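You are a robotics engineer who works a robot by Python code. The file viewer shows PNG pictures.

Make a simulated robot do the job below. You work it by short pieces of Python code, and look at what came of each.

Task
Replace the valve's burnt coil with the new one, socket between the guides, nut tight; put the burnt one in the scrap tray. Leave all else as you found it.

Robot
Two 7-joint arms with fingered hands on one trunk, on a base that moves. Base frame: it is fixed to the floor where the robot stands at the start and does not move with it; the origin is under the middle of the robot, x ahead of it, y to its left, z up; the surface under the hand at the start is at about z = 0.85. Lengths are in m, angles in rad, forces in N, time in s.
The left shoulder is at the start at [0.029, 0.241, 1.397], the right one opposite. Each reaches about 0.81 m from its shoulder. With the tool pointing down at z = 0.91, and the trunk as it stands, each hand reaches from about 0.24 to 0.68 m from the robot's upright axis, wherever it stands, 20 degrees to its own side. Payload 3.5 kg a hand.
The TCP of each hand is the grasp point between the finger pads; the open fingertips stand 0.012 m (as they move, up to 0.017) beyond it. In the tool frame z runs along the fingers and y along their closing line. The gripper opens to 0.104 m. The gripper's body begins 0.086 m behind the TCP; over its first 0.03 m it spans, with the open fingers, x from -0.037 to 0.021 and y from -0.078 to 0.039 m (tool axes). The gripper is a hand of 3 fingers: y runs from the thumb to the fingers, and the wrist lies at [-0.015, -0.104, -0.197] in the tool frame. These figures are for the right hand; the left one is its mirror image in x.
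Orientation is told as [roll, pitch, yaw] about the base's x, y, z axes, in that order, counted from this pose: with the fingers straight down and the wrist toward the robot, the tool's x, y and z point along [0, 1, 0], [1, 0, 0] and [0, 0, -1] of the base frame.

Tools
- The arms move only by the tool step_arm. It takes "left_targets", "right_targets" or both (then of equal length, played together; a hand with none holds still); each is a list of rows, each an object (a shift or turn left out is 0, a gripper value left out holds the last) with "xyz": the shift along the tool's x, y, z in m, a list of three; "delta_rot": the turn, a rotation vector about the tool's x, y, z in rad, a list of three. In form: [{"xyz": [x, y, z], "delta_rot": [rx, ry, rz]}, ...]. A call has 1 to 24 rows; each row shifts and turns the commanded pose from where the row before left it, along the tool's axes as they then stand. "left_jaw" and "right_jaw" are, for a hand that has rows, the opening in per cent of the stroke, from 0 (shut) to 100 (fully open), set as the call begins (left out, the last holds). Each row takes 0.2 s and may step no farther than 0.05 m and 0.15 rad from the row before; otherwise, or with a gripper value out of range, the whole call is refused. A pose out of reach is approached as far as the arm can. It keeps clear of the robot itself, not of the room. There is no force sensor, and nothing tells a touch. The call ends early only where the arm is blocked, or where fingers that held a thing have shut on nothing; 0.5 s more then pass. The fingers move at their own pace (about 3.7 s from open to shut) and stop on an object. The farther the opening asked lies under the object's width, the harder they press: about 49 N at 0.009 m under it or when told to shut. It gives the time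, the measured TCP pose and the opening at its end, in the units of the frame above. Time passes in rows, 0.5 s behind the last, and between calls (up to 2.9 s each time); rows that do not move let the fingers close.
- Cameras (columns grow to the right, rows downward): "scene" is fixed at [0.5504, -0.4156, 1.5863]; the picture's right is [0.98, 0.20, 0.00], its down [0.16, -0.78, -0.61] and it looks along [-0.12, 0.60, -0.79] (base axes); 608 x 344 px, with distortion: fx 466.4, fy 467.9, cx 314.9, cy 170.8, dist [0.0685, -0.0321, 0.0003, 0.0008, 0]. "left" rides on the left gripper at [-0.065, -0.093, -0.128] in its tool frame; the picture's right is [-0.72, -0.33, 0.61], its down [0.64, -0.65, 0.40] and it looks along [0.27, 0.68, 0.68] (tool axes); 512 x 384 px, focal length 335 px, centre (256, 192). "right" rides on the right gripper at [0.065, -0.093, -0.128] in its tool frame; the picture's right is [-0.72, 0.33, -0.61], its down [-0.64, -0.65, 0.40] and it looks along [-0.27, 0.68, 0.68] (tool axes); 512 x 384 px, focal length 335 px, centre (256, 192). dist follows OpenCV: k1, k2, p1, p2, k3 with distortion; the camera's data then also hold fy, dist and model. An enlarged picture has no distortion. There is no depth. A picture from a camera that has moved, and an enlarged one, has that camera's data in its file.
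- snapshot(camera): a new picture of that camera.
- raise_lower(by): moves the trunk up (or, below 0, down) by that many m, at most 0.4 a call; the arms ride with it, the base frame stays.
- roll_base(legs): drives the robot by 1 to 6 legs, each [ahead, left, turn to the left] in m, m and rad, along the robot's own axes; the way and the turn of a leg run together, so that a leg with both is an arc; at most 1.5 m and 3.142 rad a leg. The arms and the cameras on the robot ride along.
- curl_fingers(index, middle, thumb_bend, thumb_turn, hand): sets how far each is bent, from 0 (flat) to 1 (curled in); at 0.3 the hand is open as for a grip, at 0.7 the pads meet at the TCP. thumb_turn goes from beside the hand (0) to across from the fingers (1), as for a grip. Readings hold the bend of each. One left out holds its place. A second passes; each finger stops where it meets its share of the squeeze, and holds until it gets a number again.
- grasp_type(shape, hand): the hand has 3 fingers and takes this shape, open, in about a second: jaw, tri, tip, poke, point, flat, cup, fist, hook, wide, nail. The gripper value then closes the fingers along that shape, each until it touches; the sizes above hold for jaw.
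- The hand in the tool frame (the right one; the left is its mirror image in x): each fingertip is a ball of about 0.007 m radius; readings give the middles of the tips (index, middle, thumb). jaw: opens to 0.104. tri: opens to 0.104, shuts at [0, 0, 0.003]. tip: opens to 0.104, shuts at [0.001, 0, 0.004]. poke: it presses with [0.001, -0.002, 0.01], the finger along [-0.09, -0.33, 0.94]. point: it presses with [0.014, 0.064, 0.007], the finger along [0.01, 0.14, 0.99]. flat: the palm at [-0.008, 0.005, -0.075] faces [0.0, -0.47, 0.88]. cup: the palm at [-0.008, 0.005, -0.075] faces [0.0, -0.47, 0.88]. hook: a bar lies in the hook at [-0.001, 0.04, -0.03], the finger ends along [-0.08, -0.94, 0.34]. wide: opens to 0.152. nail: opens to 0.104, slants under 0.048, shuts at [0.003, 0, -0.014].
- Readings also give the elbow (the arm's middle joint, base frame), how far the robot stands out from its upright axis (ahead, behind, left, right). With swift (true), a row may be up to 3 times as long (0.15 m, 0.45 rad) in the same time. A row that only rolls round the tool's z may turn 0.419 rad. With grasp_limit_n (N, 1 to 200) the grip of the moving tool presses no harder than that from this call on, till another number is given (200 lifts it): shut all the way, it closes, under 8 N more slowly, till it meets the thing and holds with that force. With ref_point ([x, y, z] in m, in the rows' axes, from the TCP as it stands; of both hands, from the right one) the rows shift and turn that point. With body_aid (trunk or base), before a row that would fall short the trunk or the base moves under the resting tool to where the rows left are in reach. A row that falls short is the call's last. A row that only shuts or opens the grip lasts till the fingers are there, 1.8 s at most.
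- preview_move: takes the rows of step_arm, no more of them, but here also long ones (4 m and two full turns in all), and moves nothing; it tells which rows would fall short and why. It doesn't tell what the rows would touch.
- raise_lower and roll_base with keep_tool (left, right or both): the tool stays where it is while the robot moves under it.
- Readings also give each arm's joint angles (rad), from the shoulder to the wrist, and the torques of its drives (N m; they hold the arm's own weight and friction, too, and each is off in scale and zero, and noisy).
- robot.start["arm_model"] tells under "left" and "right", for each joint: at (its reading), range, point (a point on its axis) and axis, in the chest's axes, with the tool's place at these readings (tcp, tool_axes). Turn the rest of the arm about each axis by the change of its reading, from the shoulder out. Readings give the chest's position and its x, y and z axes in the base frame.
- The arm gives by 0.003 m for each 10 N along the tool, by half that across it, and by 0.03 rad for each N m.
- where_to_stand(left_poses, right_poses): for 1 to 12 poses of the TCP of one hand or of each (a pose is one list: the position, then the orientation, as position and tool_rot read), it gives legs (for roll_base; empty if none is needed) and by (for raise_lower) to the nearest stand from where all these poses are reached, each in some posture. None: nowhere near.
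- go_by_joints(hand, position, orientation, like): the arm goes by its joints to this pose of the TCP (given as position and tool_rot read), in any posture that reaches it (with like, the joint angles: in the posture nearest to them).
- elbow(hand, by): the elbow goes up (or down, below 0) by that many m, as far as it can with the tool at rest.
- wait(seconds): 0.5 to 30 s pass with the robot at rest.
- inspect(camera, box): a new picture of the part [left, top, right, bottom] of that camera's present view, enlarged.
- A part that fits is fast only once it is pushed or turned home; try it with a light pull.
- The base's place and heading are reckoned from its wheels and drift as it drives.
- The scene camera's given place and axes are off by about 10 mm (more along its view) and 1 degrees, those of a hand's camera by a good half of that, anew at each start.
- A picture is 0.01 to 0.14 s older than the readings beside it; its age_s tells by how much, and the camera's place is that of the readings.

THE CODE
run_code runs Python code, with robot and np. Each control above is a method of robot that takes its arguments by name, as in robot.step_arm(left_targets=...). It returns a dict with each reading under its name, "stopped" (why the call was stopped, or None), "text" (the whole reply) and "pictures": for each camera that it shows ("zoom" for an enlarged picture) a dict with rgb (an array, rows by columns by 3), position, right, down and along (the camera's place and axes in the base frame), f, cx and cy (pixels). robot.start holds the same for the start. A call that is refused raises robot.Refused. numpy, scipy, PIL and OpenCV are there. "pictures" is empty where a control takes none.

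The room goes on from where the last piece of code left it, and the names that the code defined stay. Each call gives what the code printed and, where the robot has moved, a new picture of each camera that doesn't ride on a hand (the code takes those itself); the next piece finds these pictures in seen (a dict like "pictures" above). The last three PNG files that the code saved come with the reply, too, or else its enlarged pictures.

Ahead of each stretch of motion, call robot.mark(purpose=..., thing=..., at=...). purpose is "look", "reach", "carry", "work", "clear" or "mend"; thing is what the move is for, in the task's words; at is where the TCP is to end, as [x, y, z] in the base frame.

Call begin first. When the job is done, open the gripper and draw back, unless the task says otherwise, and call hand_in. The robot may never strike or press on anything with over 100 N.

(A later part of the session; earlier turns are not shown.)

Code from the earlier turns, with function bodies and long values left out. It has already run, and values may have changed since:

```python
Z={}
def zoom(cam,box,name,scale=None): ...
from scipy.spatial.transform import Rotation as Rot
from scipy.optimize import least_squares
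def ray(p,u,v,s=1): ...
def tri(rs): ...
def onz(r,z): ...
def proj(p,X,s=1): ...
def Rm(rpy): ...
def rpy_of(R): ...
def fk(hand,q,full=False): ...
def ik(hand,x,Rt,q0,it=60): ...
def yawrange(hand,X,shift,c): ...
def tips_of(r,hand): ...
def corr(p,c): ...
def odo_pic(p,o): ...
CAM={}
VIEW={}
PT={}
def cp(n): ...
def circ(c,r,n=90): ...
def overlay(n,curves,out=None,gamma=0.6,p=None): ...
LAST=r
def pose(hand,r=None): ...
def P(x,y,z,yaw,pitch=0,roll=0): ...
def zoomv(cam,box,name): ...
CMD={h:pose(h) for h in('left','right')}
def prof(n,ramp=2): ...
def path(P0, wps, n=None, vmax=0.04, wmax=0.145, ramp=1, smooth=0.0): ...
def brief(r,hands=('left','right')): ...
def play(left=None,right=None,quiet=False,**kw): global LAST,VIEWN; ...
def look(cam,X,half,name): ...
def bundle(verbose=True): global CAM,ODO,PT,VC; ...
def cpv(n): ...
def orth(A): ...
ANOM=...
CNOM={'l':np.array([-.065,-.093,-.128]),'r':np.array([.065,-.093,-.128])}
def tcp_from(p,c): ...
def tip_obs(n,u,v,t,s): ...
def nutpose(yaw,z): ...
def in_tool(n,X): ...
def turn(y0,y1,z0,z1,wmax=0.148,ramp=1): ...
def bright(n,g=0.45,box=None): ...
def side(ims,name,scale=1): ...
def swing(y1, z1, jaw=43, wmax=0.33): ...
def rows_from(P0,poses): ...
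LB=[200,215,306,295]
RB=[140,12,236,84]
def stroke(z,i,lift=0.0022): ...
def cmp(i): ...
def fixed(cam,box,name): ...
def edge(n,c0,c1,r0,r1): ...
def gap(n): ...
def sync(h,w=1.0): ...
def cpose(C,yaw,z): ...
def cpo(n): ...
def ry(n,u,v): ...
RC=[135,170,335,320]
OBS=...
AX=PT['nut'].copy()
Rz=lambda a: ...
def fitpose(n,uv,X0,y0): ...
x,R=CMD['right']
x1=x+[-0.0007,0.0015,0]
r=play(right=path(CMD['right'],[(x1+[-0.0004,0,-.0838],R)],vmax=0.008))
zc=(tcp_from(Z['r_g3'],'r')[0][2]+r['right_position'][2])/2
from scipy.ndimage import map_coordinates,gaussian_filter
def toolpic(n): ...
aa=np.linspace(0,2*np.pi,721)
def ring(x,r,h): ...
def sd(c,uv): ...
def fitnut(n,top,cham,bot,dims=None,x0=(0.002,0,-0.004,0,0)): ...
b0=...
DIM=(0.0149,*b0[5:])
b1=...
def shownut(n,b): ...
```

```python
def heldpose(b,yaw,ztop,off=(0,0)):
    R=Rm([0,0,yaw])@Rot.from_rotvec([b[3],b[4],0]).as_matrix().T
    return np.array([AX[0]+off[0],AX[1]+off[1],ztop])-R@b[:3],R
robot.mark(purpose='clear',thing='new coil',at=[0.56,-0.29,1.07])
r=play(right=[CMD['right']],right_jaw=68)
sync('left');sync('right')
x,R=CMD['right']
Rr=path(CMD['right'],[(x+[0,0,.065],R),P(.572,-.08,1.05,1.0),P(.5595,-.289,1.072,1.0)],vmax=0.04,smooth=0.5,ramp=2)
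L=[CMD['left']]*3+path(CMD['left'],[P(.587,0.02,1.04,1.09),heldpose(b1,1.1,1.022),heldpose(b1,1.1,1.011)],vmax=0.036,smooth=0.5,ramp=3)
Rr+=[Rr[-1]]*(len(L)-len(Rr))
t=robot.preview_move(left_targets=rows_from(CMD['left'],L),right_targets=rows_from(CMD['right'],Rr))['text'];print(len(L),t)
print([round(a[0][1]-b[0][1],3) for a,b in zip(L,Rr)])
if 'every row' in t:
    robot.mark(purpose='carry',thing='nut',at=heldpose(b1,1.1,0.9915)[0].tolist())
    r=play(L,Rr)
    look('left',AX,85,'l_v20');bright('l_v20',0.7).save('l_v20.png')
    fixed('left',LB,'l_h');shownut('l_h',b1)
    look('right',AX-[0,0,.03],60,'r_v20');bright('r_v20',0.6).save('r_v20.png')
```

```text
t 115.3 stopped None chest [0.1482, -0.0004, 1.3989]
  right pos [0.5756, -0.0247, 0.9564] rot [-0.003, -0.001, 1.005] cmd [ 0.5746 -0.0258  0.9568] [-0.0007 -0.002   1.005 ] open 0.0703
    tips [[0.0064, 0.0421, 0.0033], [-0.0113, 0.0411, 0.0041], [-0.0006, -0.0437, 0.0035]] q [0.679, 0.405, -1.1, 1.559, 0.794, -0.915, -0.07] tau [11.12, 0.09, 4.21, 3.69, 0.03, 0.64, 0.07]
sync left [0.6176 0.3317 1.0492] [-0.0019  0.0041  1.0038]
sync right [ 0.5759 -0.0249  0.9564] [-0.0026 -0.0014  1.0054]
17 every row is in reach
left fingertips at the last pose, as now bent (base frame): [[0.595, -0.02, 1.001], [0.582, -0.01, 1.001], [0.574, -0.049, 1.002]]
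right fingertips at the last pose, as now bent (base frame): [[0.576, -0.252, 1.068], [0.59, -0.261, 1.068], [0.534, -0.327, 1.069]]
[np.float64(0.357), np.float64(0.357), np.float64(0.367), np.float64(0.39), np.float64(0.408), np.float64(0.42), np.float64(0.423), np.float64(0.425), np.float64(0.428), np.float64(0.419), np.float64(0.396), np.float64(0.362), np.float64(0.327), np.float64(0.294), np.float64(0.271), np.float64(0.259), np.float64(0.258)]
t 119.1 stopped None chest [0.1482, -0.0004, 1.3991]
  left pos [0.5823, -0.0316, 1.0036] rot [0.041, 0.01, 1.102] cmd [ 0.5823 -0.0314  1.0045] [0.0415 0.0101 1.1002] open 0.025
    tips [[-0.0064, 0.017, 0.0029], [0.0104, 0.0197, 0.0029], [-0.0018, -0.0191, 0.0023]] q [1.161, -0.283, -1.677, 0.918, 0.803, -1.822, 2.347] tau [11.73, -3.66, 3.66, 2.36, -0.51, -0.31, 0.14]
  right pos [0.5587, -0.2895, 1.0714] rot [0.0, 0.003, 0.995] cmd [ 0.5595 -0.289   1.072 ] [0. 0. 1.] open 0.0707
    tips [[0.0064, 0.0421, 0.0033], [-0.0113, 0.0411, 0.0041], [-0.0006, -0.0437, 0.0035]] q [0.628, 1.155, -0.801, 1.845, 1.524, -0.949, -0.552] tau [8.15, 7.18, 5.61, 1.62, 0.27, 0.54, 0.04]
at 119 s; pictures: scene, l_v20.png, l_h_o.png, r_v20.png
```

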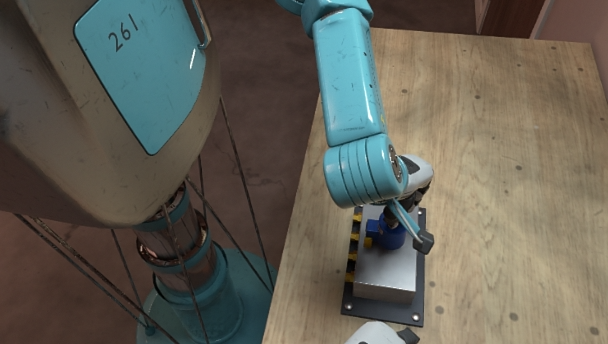

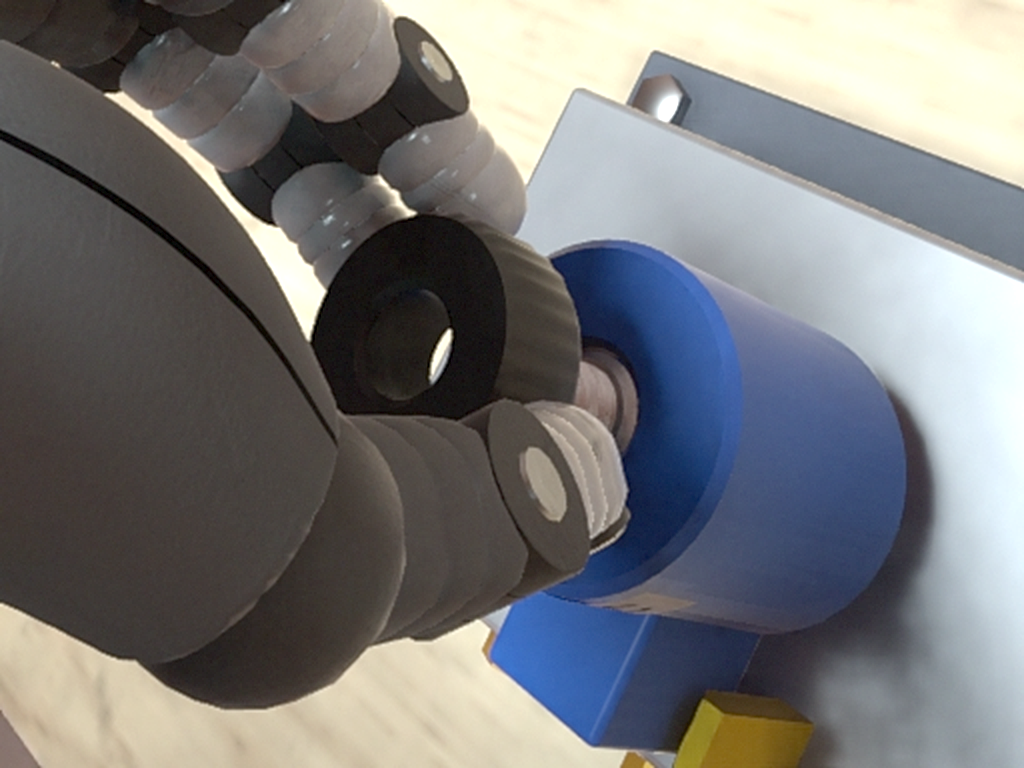

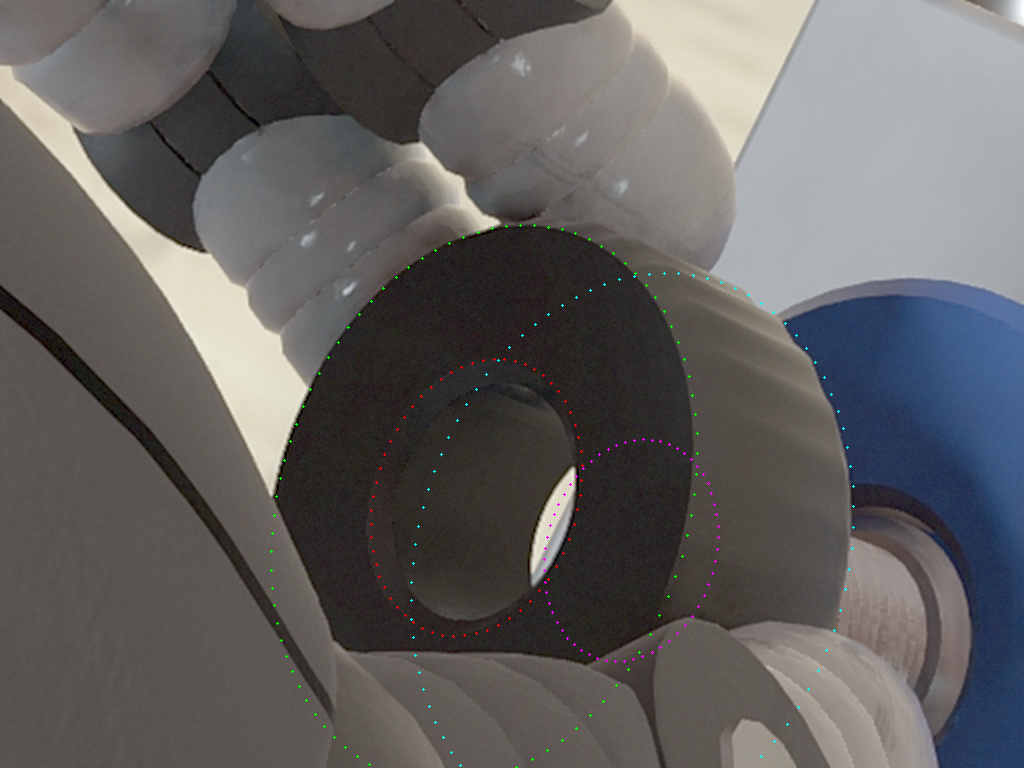

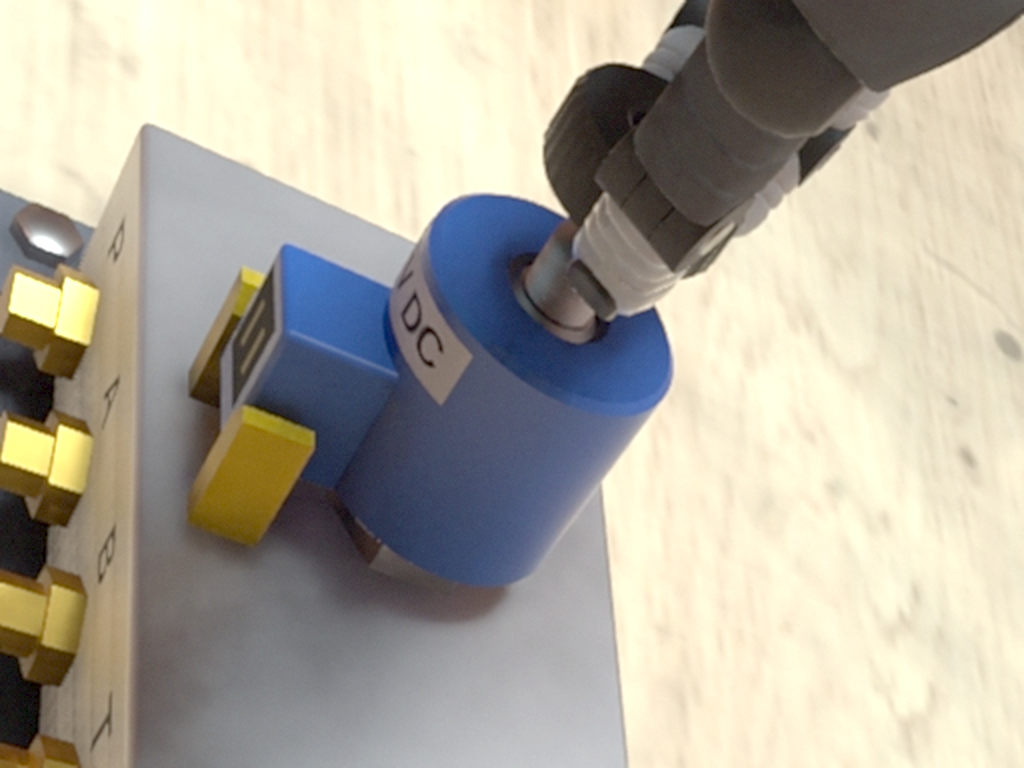

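```python
OBS+=[('l_v20',577,87,'blk_bl',2),('l_v20',654,50,'pl_bl',2),
      ('r_v20',146,122,'blk_fl',2),('r_v20',188,521,'guideR_bot_front_out',2),('r_v20',242,421,'guideR_top_front_out',2),('r_v20',314,448,'guideR_top_back_out',2),('r_v20',243,267,'guideL_top_front_out',2)]
bundle(['nut'])
b2=b1+[0.0002,0,0,0,0]
# place of the coil's top rim in the left camera, in the tool frame
def toolpose(n):return tcp_from(corr(Z[n],VC.get((n[0],VIEW[n]),np.zeros(6))),n[0])
x,R=toolpose('l_v20');print(x,rpy_of(R))
ax=Rot.from_rotvec([b2[3],b2[4],0]).apply([0,0,1])
top=x+R@b2[:3];botm=x+R@(b2[:3]+0.0145*ax);print('top',top-PT['nut'],'bottom',botm-PT['nut'])
A=PT['nut']
cs=[circ([A[0],A[1],top[2]],0.0149),circ([A[0],A[1],top[2]-0.0128],0.0157),circ([A[0],A[1],0.9715],0.0232),circ([A[0],A[1],0.9715],0.008),circ([A[0],A[1],0.9865],0.006)]
overlay('l_v20',cs,p=cpv('l_v20'));fixed('right',[140,0,236,72],'r_h');overlay('r_h',cs,p=cpv('r_h'),gamma=0.5)
zoom('scene',[355,190,435,250],'s_h4',2);overlay('s_h4',cs,gamma=0.5)
```

```text
cost 47.16787366164297 n 407 {'s': array([-0.002 , -0.0218,  0.0084, -0.0011, -0.0017,  0.0002]), 'l': array([ 0.0024,  0.0071, -0.0026, -0.0042, -0.0041, -0.0067]), 'r': array([ 0.0039,  0.0011,  0.0028,  0.001 ,  0.0025, -0.0069])} odo [ 0.0008 -0.0005 -0.0009]
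  res ('r_full2', 384, 377, 'pl_br', 1.5) [0.369  2.1933]
nut [ 0.5775 -0.0289  0.9874] [0.0004 0.0004 0.0006]
[ 0.5828 -0.0314  1.003 ] [0.0394 0.011  1.1009]
top [0.0003 0.0001 0.0221] bottom [0.0003 0.0001 0.0076]
s_h4 (346, 608, 3) {'position': array([ 0.5504, -0.4156,  1.5863]), 'right': array([0.9804, 0.1969, 0.    ]), 'down': array([ 0.1562, -0.7777, -0.6089]), 'along': array([-0.1199,  0.597 , -0.7933]), 'f': np.float64(2701.5), 'cx': np.float64(-157.9), 'cy': np.float64(-110.4), 'age_s': np.float64(0.107)}
at 119 s; pictures: r_h_o.png, s_h4.png, s_h4_o.png
```

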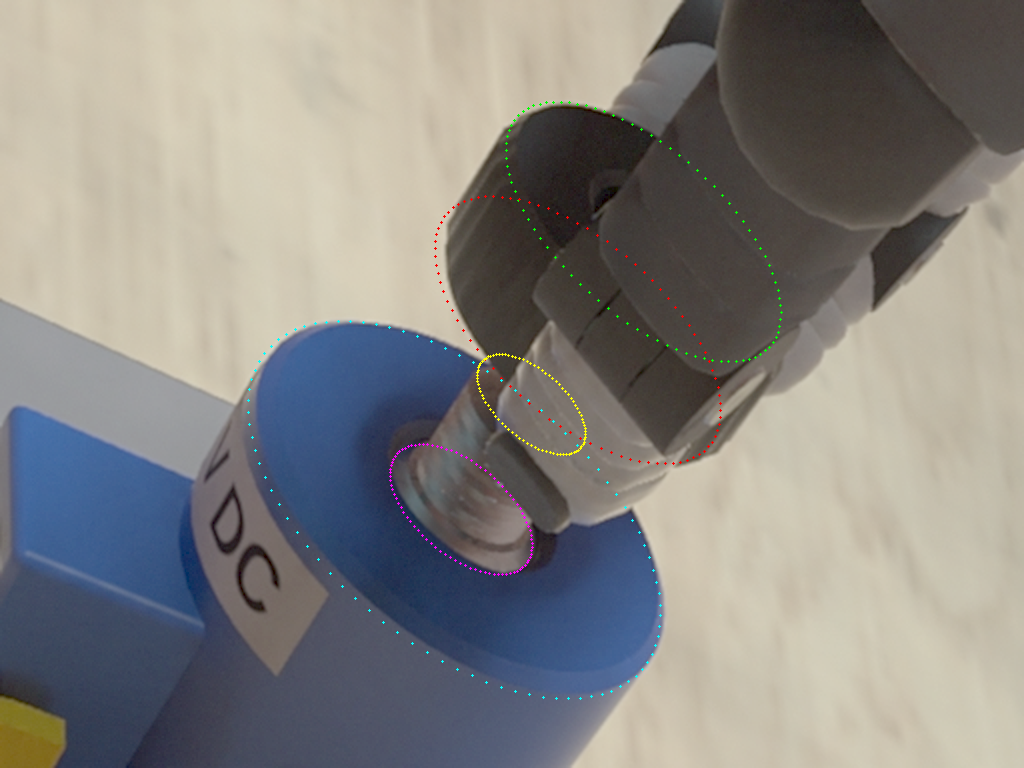

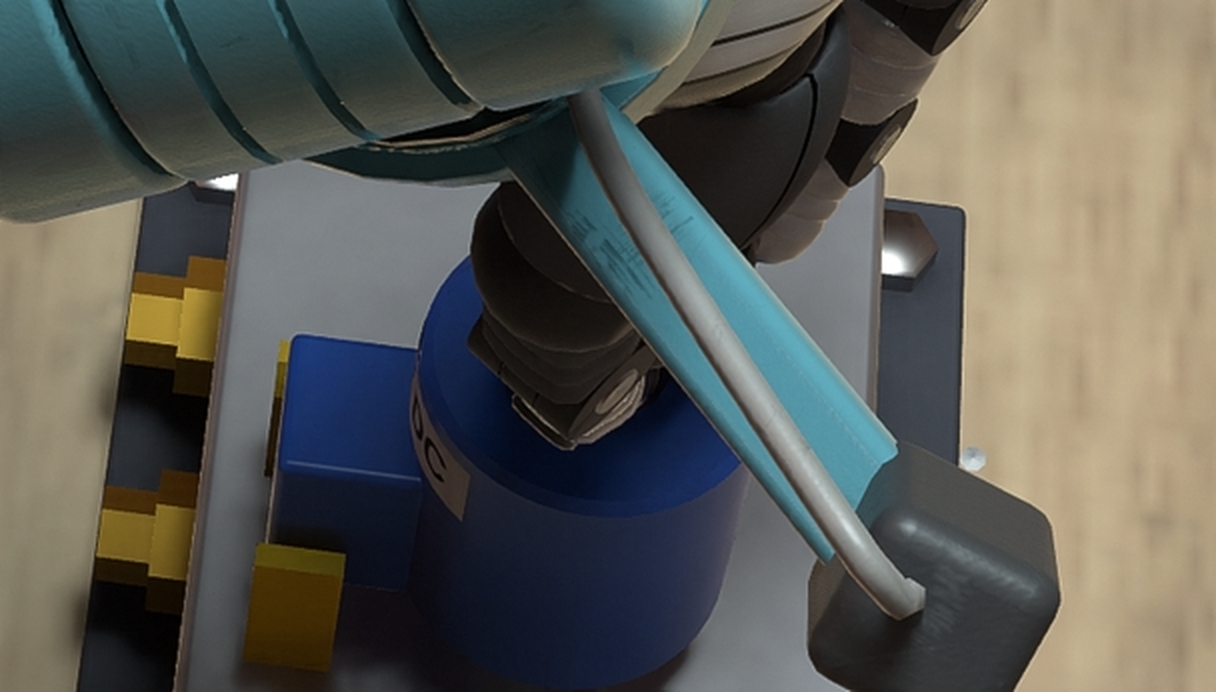

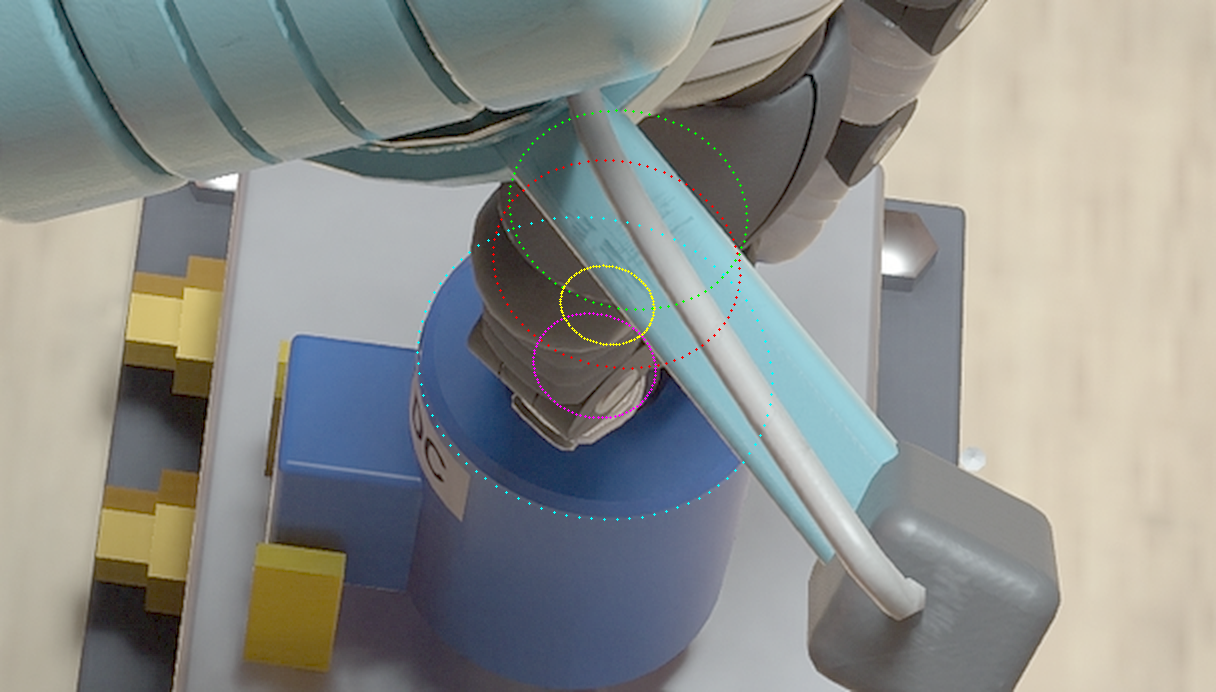

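```python
AX=PT['nut'].copy()
CMD['left']=(np.array([0.5829,-0.0314,1.0031]),Rm([0.040,0.0108,1.101]))
r=play(path(CMD['left'],[heldpose(b2,1.1,1.004),heldpose(b2,1.1,0.9898)],vmax=0.004))
fixed('left',LB,'l_t0');fixed('right',RB,'r_t0');print(tcp_from(Z['l_t0'],'l')[0])
side([bright(n,0.5,(200,50,800,700)) for n in('r_s7','r_t0')],'cmpr',1.0)
side([bright(n,0.5,(250,100,1024,768)) for n in('l_s7','l_t0')],'cmp',0.8)
```

```text
t 120.6 stopped None chest [0.1476, -0.0, 1.3991]
  left pos [0.5824, -0.0322, 0.9848] rot [0.047, 0.002, 1.104] cmd [ 0.5825 -0.0315  0.9833] [0.0415 0.0101 1.1002] open 0.025
    tips [[-0.0064, 0.017, 0.0029], [0.0104, 0.0197, 0.0029], [-0.0001, -0.0192, 0.0018]] q [1.124, -0.319, -1.696, 0.824, 0.778, -1.775, 2.325] tau [10.81, -4.95, 3.27, 2.3, -0.44, 0.47, 0.18]
[ 0.5818 -0.0313  0.9843]
at 121 s; pictures: scene, cmpr.png, cmp.png
```

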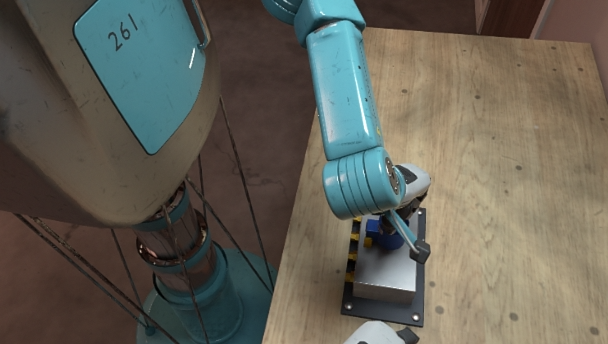

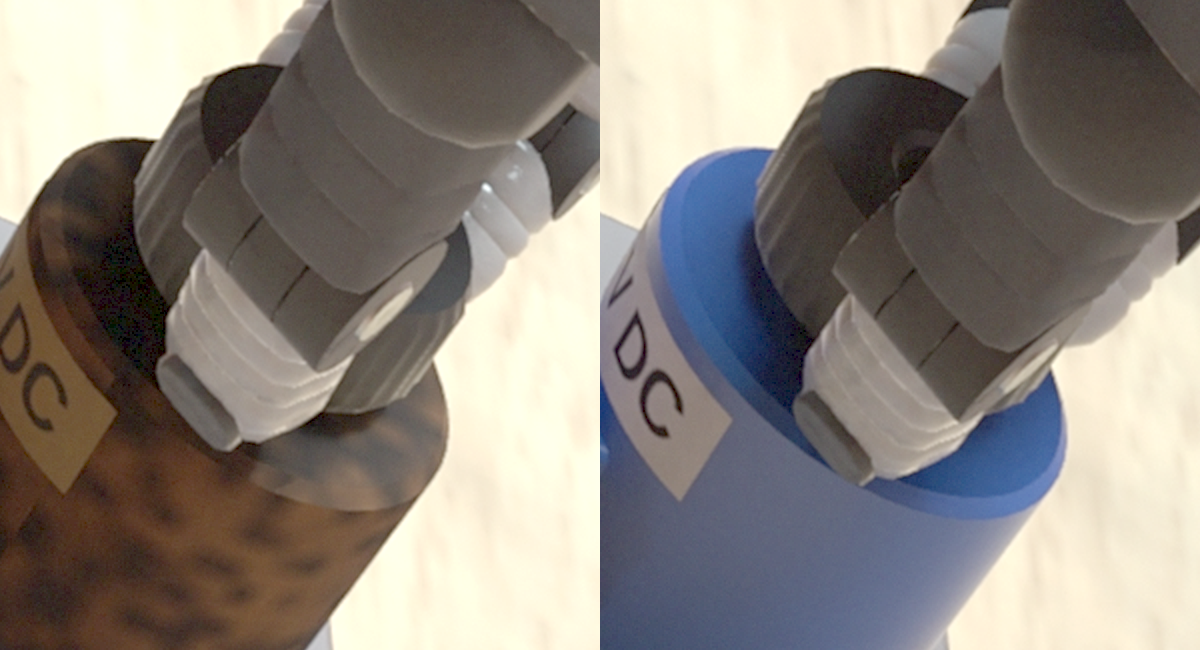

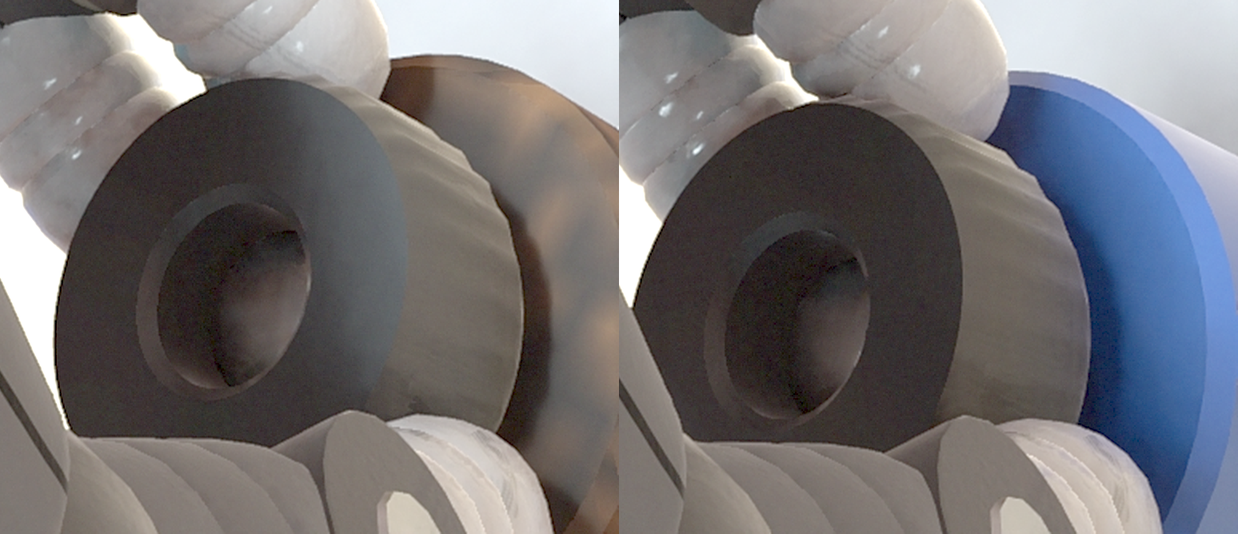

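```python
def gap(n): return 2*(edge(n,167,173,84,110)-edge(n,224,228,45,85))
print('gap',gap('r_t0'))
ps=[heldpose(b2,1.1-3.2*t,0.9898-0.0007*t) for t in prof(23,1)]
t=robot.preview_move(left_targets=rows_from(CMD['left'],ps))['text'];print(t)
if 'every row' in t:
    robot.mark(purpose='work',thing='nut',at=ps[-1][0].tolist())
    r=play(ps)
    fixed('left',LB,'l_t1');fixed('right',RB,'r_t1');print(tcp_from(Z['l_t1'],'l')[0])
    side([bright(n,0.5,(200,50,800,700)) for n in('r_t0','r_t1')],'cmpr',1.0)
    side([bright(n,0.5,(250,100,1024,768)) for n in('l_t0','l_t1')],'cmp',0.8)
```

```text
gap 77.24360438292965
every row is in reach
left fingertips at the last pose, as now bent (base frame): [[0.559, -0.038, 0.981], [0.571, -0.049, 0.982], [0.582, -0.01, 0.983]]
t 125.7 stopped None chest [0.149, 0.0, 1.3983]
  left pos [0.5727, -0.0264, 0.9838] rot [0.043, 0.006, -2.099] cmd [ 0.5726 -0.026   0.9826] [ 0.0415  0.0101 -2.0998] open 0.025
    tips [[-0.0065, 0.0157, 0.002], [0.0103, 0.0203, 0.0031], [-0.0009, -0.0187, 0.0023]] q [1.227, 0.12, -1.705, 0.969, 2.037, -1.033, -1.506] tau [12.97, -3.13, 4.65, 1.94, 0.43, 0.63, 0.03]
[ 0.5729 -0.0256  0.9834]
at 126 s; pictures: scene, cmpr.png, cmp.png
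```

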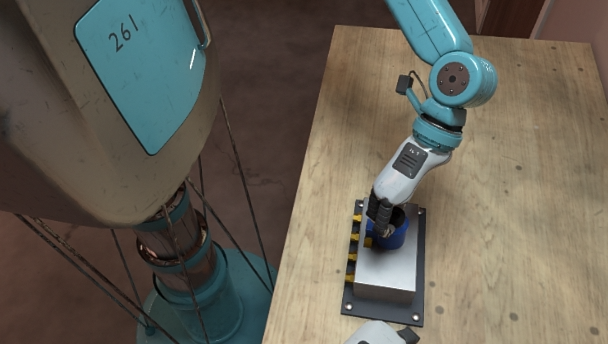

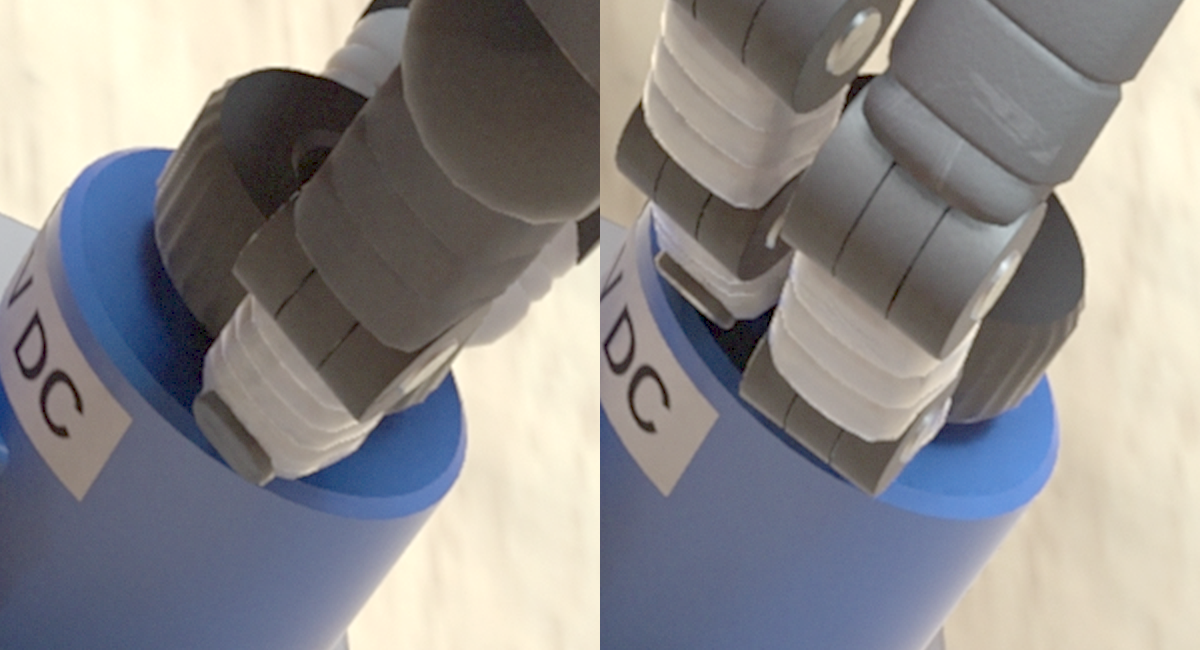

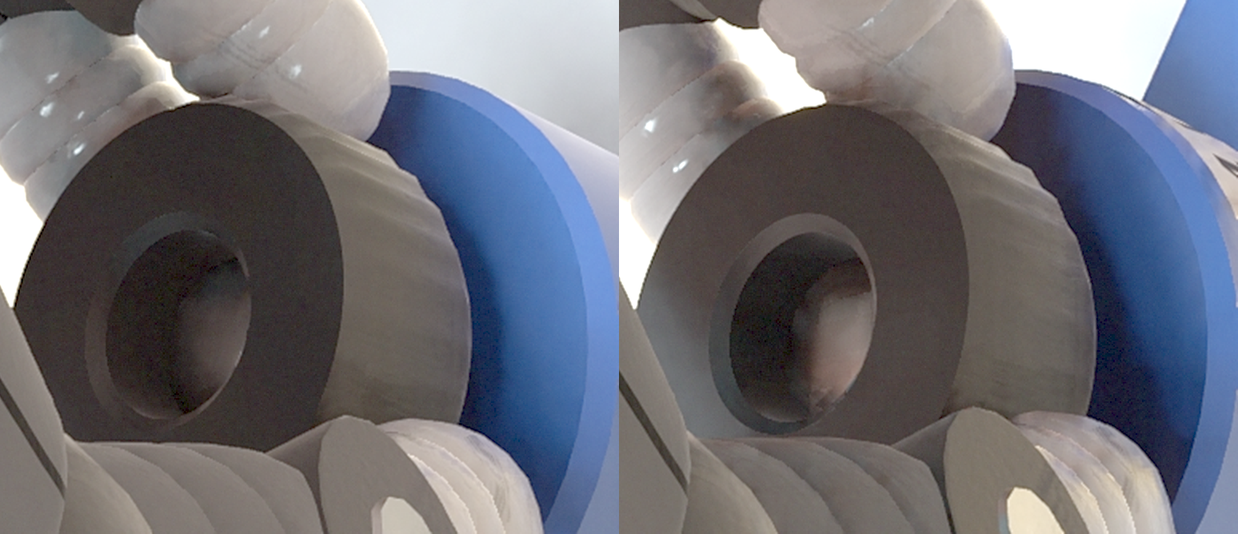

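```python
GL=np.array([0.0025,0,0])
def swing(y1,z1,jaw=43,wmax=0.33):
    x0,R=CMD['left'];y0=rpy_of(R)[2];sg=np.sign(y1-y0);xm=np.array([AX[0],AX[1],z1])
    ya,yb=y0+sg*0.135,y1-sg*0.14;n=int(np.ceil(abs(yb-ya)/wmax))
    ps=[CMD['left']]+[(xm,Rm([0,0,y])) for y in np.linspace(ya,yb,n+1)]+[nutpose(y1,z1)]
    t=robot.preview_move(left_targets=rows_from(CMD['left'],ps))['text']
    assert 'every row' in t,t
    return play(ps,left_jaw=jaw)
GAPS={0:gap('r_t0')}
def back(i):
    z=max(0.9915-0.00051*i-0.002,0.9863)
    r=swing(1.1,z)
    fixed('right',RB,f'r_b{i}');fixed('left',LB,f'l_b{i}');GAPS[i]=gap(f'r_b{i}');print('after stroke',i,'gap',GAPS[i])
    sync('left',0.6);return r,z
def down(i,z,y1=-2.1,**kw):
    r=play([nutpose(1.1,z)]*2+turn(1.1,y1,z,z-0.0007*(1.1-y1)/3.2,wmax=0.1485,ramp=0),left_jaw=20,**kw)
    fixed('left',LB,f'l_t{i}');fixed('right',RB,f'r_t{i}');return r
for i in(2,3):
    r,z=back(i-1)
    if r['stopped']:break
    r=down(i,z)
    if r['stopped']:break
side([bright(n,0.5,(200,50,800,700)) for n in('r_b1','r_b2')],'cmpr',1.0)
side([bright(n,0.5,(250,100,1024,768)) for n in('l_t2','l_t3')],'cmp',0.8)
```

```text
t 130.1 stopped None chest [0.1494, -0.0004, 1.3981]
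  left pos [0.5795, -0.0297, 0.9913] rot [-0.002, -0.005, 1.101] cmd [ 0.5797 -0.03    0.989 ] [0.  0.  1.1] open 0.0464
    tips [[-0.0054, 0.0286, 0.0043], [0.0109, 0.0294, 0.0028], [-0.0005, -0.0307, 0.0029]] q [1.03, -0.262, -1.527, 0.953, 0.543, -1.871, 2.316] tau [11.32, -4.48, 3.37, 3.29, -0.47, -0.34, 0.09]
after stroke 1 gap 72.93912586394048
sync left [ 0.5797 -0.0294  0.9905] [-0.0015 -0.0048  1.1013]
t 135.5 stopped None chest [0.1481, 0.0004, 1.3983]
  left pos [0.5738, -0.0271, 0.9884] rot [0.001, 0.002, -2.104] cmd [ 0.5753 -0.0276  0.9883] [ 0.   0.  -2.1] open 0.0251
    tips [[-0.0075, 0.0178, 0.0029], [0.0108, 0.0204, 0.0031], [-0.0001, -0.0194, 0.0019]] q [1.223, 0.079, -1.681, 0.883, 2.049, -1.108, -1.52] tau [15.71, -2.58, 5.91, 1.83, 0.85, 1.26, -0.04]
t 139.7 stopped None chest [0.1489, -0.0008, 1.3961]
  left pos [0.5784, -0.0303, 0.9904] rot [0.004, 0.007, 1.099] cmd [ 0.5797 -0.03    0.9885] [0.  0.  1.1] open 0.0458
    tips [[-0.006, 0.0305, 0.0038], [0.0118, 0.03, 0.0029], [0.0002, -0.0298, 0.002]] q [1.033, -0.258, -1.524, 0.958, 0.555, -1.869, 2.313] tau [11.83, -3.78, 3.25, 3.13, -0.48, -0.31, 0.08]
after stroke 2 gap 70.0875489927992
sync left [ 0.5793 -0.0306  0.9904] [0.0037 0.0062 1.0988]
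t 145.0 stopped None chest [0.1486, 0.0006, 1.3977]
  left pos [0.5741, -0.0275, 0.988] rot [0.003, 0.005, -2.096] cmd [ 0.5753 -0.0276  0.9878] [ 0.   0.  -2.1] open 0.0248
    tips [[-0.006, 0.0179, 0.0037], [0.0117, 0.0187, 0.0031], [-0.0009, -0.0195, 0.0032]] q [1.23, 0.082, -1.698, 0.895, 2.059, -1.087, -1.511] tau [16.24, -3.34, 5.75, 1.33, 0.77, 1.29, -0.01]
at 145 s; pictures: scene, cmpr.png, cmp.png
```

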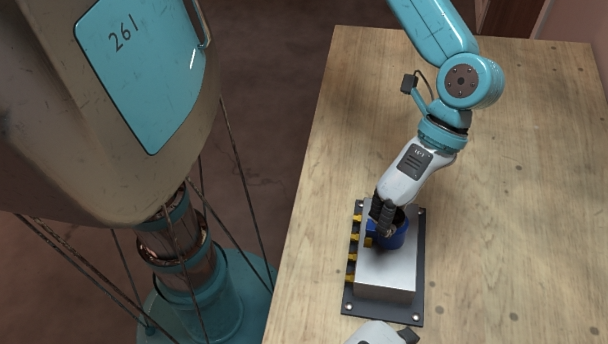

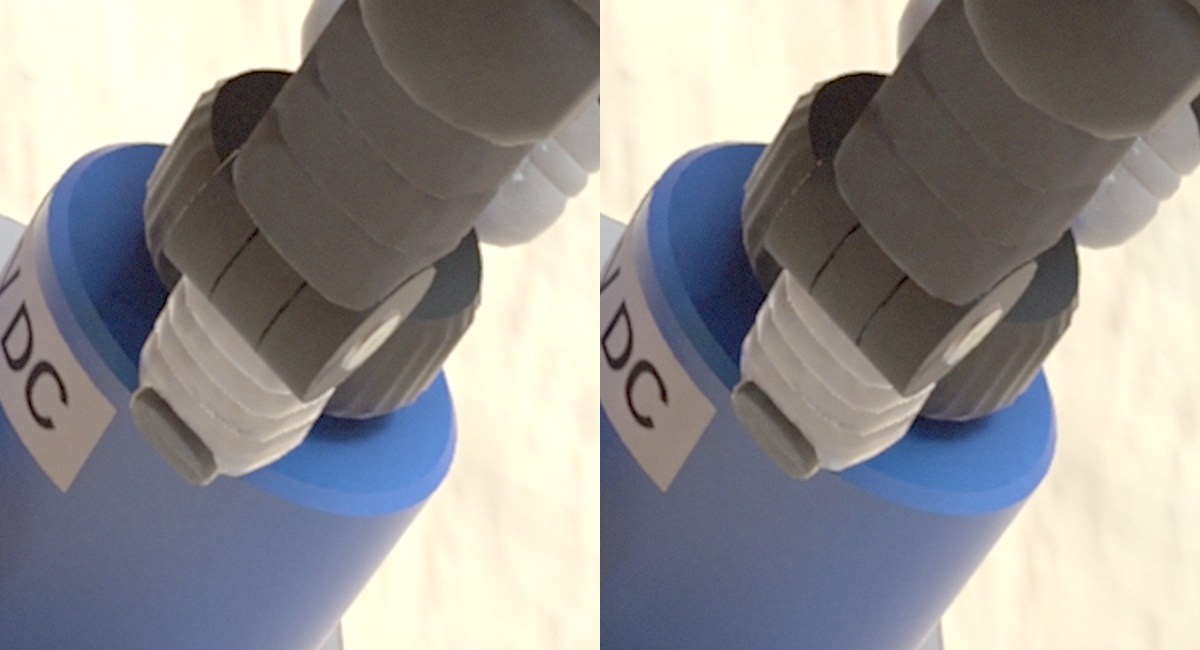

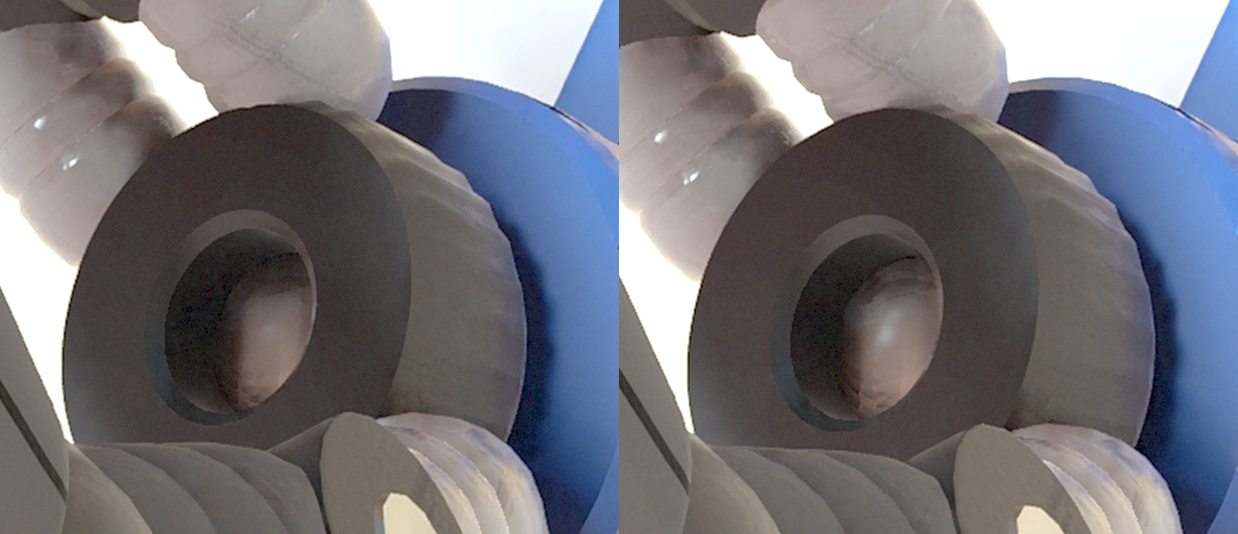

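```python
for i in(4,5,6,7):
    r,z=back(i-1)
    if r['stopped'] or not 1.8<GAPS[i-2]-GAPS[i-1]<6:print('check');break
    r=down(i,z)
    if r['stopped']:break
print(GAPS)
side([bright(n,0.5,(200,50,800,700)) for n in('r_b3',f'r_b{i-1}')],'cmpr',1.0)
if f'l_t{i}' in Z:side([bright(n,0.5,(250,100,1024,768)) for n in(f'l_b{i-1}',f'l_t{i}')],'cmp',0.8)
```

```text
t 149.5 stopped None chest [0.1472, -0.0001, 1.398]
  left pos [0.579, -0.0301, 0.9886] rot [-0.006, 0.001, 1.103] cmd [ 0.5797 -0.03    0.988 ] [0.  0.  1.1] open 0.0449
    tips [[-0.0065, 0.03, 0.004], [0.0111, 0.0285, 0.0049], [0.0, -0.0308, 0.0039]] q [1.016, -0.262, -1.508, 0.955, 0.518, -1.873, 2.309] tau [12.12, -5.22, 3.54, 3.04, -0.43, -0.31, 0.09]
after stroke 3 gap 66.49723850552179
sync left [ 0.5793 -0.0306  0.9885] [-0.0043  0.0001  1.1026]
t 154.8 stopped None chest [0.1488, -0.0014, 1.398]
  left pos [0.5747, -0.0272, 0.9883] rot [0.0, 0.006, -2.101] cmd [ 0.5753 -0.0276  0.9873] [ 0.   0.  -2.1] open 0.0246
    tips [[-0.0074, 0.0177, 0.0028], [0.0111, 0.0198, 0.0033], [-0.0011, -0.0199, 0.0025]] q [1.222, 0.077, -1.682, 0.88, 2.047, -1.103, -1.518] tau [14.68, -3.5, 5.23, 2.1, 0.84, 0.67, 0.03]
t 158.9 stopped None chest [0.1499, -0.0, 1.3985]
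  left pos [0.5779, -0.031, 0.9887] rot [0.003, 0.001, 1.104] cmd [ 0.5797 -0.03    0.9875] [0.  0.  1.1] open 0.046
    tips [[-0.0059, 0.0291, 0.0035], [0.0107, 0.0295, 0.004], [0.0006, -0.0318, 0.0028]] q [1.014, -0.269, -1.503, 0.939, 0.518, -1.871, 2.3] tau [11.06, -4.62, 3.02, 3.5, -0.5, -0.46, 0.07]
after stroke 4 gap 63.306561709430426
sync left [ 0.5782 -0.0308  0.9884] [0.0035 0.0005 1.1049]
t 164.2 stopped None chest [0.1488, 0.0003, 1.3981]
  left pos [0.5737, -0.0264, 0.9883] rot [0.008, 0.001, -2.098] cmd [ 0.5753 -0.0276  0.9868] [ 0.   0.  -2.1] open 0.0247
    tips [[-0.0053, 0.0181, 0.0027], [0.0111, 0.0197, 0.0032], [-0.0002, -0.0198, 0.0035]] q [1.223, 0.089, -1.686, 0.902, 2.049, -1.089, -1.515] tau [14.51, -3.26, 5.14, 1.78, 0.76, 0.71, 0.06]
t 168.3 stopped None chest [0.1477, 0.0003, 1.3982]
  left pos [0.578, -0.0309, 0.9884] rot [-0.001, 0.002, 1.101] cmd [ 0.5797 -0.03    0.9869] [0.  0.  1.1] open 0.0456
    tips [[-0.0061, 0.0292, 0.004], [0.0105, 0.0302, 0.0038], [0.0002, -0.0311, 0.0013]] q [1.016, -0.26, -1.51, 0.951, 0.524, -1.868, 2.307] tau [11.12, -4.1, 3.1, 3.28, -0.49, -0.47, 0.07]
after stroke 5 gap 59.34930819358226
sync left [ 0.579  -0.0305  0.9884] [-0.0009  0.002   1.1013]
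t 173.6 stopped None chest [0.1491, 0.0004, 1.398]
  left pos [0.5737, -0.0275, 0.9875] rot [0.001, -0.002, -2.1] cmd [ 0.5753 -0.0276  0.9862] [ 0.   0.  -2.1] open 0.0243
    tips [[-0.0056, 0.0179, 0.0027], [0.0118, 0.0189, 0.0029], [-0.0013, -0.0205, 0.0025]] q [1.22, 0.077, -1.686, 0.878, 2.056, -1.1, -1.525] tau [14.76, -4.09, 5.53, 2.22, 1.04, 0.93, -0.01]
t 178.0 stopped None chest [0.1477, -0.0004, 1.3975]
  left pos [0.5791, -0.0312, 0.9878] rot [0.004, -0.002, 1.104] cmd [ 0.5797 -0.03    0.9864] [0.  0.  1.1] open 0.0437
    tips [[-0.0066, 0.0286, 0.004], [0.0118, 0.0287, 0.0039], [-0.0003, -0.0306, 0.0036]] q [1.011, -0.272, -1.501, 0.932, 0.51, -1.869, 2.299] tau [11.45, -4.45, 3.48, 3.09, -0.51, -0.52, 0.14]
after stroke 6 gap 55.75859083204975
sync left [ 0.5795 -0.0311  0.9884] [ 0.0039 -0.0028  1.1037]
t 183.3 stopped None chest [0.1489, -0.0012, 1.3979]
  left pos [0.5743, -0.0271, 0.9852] rot [0.01, -0.006, -2.096] cmd [ 0.5753 -0.0276  0.9857] [ 0.   0.  -2.1] open 0.025
    tips [[-0.006, 0.0182, 0.0029], [0.0113, 0.0201, 0.0029], [-0.0012, -0.0201, 0.0023]] q [1.236, 0.082, -1.723, 0.892, 2.094, -1.072, -1.532] tau [14.31, -4.4, 5.26, 3.23, 1.68, -0.56, 0.29]
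{0: np.float64(77.24360438292965), 1: np.float64(72.93912586394048), 2: np.float64(70.0875489927992), 3: np.float64(66.49723850552179), 4: np.float64(63.306561709430426), 5: np.float64(59.34930819358226), 6: np.float64(55.75859083204975)}
at 183 s; pictures: scene, cmpr.png, cmp.png
```

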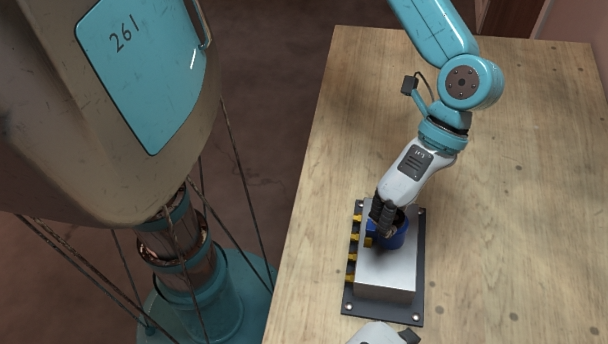

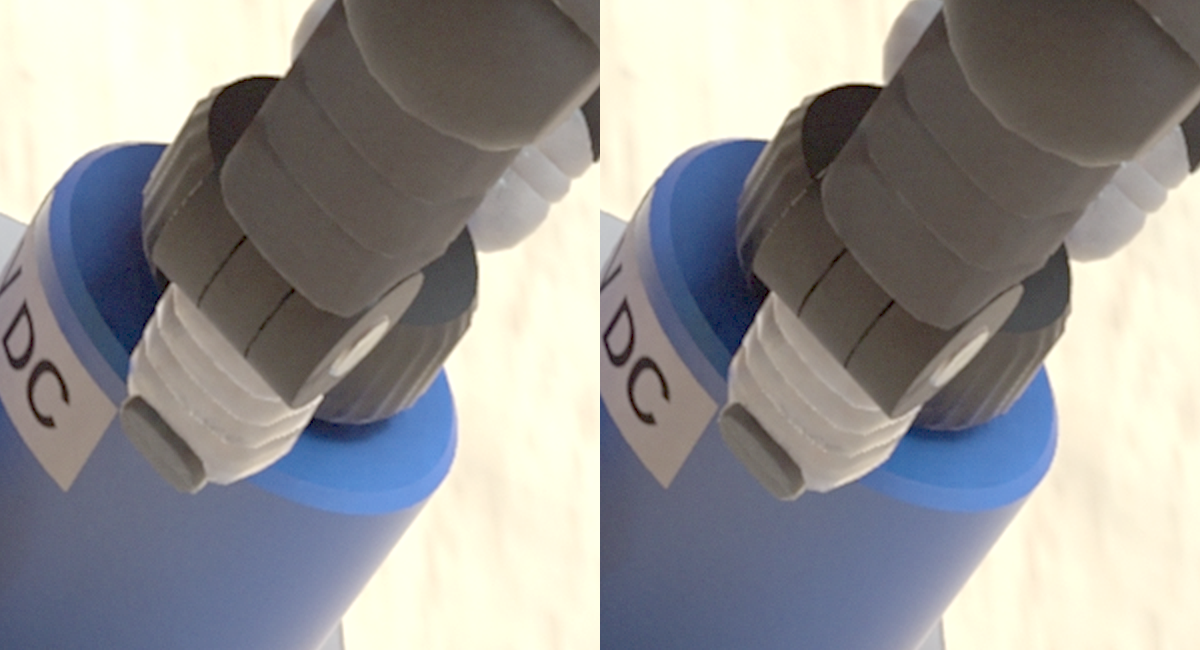

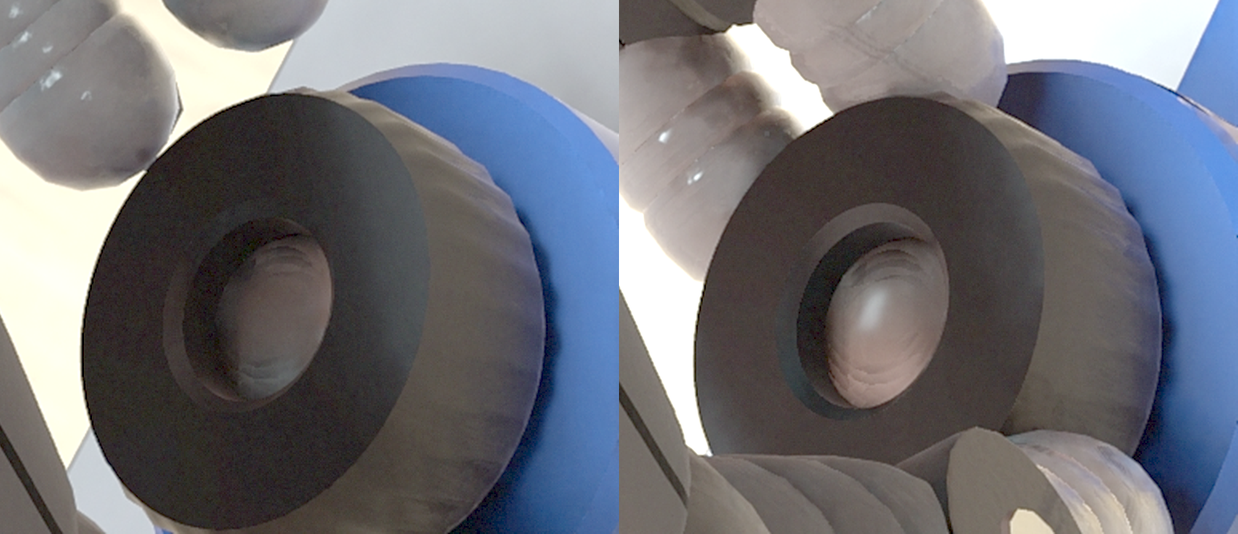

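```python
r,z=back(7)
def shift(n,ref='r_s4'):
    f=lambda k:(lambda a:(np.clip((a[...,0]+a[...,1])/2-a[...,2],0,None)/(a.sum(2)/3+8)).astype(np.float32))(Z[k]['rgb'].astype(float))
    def guide(k):
        m=f(k);a=Z[k]['rgb'].astype(float);y=((a[...,1]>0.68*a[...,0])&(m>0.9))[260:370,:50];yy,xx=np.nonzero(y);return xx.max()
    # block edges against the table: far edge (upper left) and right edge (lower right)
    g=Z[n]['rgb'].astype(float);c=g[...,0]-g[...,2]
    def cross(v):
        th=(v[:3].mean()+v[-3:].mean())/2;s=np.sign(v[:3].mean()-th);i=np.argmax(s*(v-th)<0);return i-1+(v[i-1]-th)/(v[i-1]-v[i])
    return 75+cross(c[75:122,20:24].mean(1)),262+cross(c[372:378,262:290].mean(0))
ref=shift('r_s4')
for n in [f'r_s{i}' for i in range(2,8)]+['r_t0']+[f'r_b{i}' for i in range(1,8)]:
    a,b=shift(n);dx=b-ref[1];dy=a-ref[0]+0.44*dx
    g=Z[n]['rgb'].astype(float).mean(2);rows=np.arange(45,80,0.25)
    v=np.mean([map_coordinates(g,[rows+dy,np.full(len(rows),c+dx)],order=1) for c in(214,215,216,217)],0)
    th=(v[:8].mean()+v[-8:].mean())/2;print(n,round(dx,2),round(dy,2),'nut top row',2*rows[np.argmax(v<th)])
```

```text
t 187.6 stopped None chest [0.1478, 0.0001, 1.3986]
  left pos [0.5785, -0.0303, 0.9882] rot [-0.001, 0.002, 1.099] cmd [ 0.5797 -0.03    0.9863] [0.  0.  1.1] open 0.0451
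    tips [[-0.0055, 0.0289, 0.0031], [0.0106, 0.0294, 0.0035], [0.0001, -0.0313, 0.0033]] q [1.018, -0.258, -1.52, 0.955, 0.532, -1.864, 2.313] tau [11.09, -3.94, 3.24, 3.18, -0.59, -0.45, 0.13]
after stroke 7 gap 52.80087582058178
sync left [ 0.5787 -0.0298  0.9873] [-0.0011  0.0028  1.0996]
r_s2 0.67 2.65 nut top row 138.0
r_s3 0.19 -0.59 nut top row 132.0
r_s4 0.0 0.0 nut top row 128.5
r_s5 -0.44 -0.43 nut top row 126.0
r_s6 -0.81 -0.22 nut top row 122.0
r_s7 -1.82 -0.51 nut top row 119.0
r_t0 6.29 1.57 nut top row 120.0
r_b1 3.65 1.0 nut top row 121.0
r_b2 3.64 0.91 nut top row 123.0
r_b3 4.22 0.55 nut top row 126.5
r_b4 4.49 0.12 nut top row 129.0
r_b5 5.0 -0.23 nut top row 131.5
r_b6 4.56 -0.7 nut top row 135.0
r_b7 5.0 0.29 nut top row 138.5
at 188 s; pictures: scene, 246_zoom.png, 247_zoom.png
```

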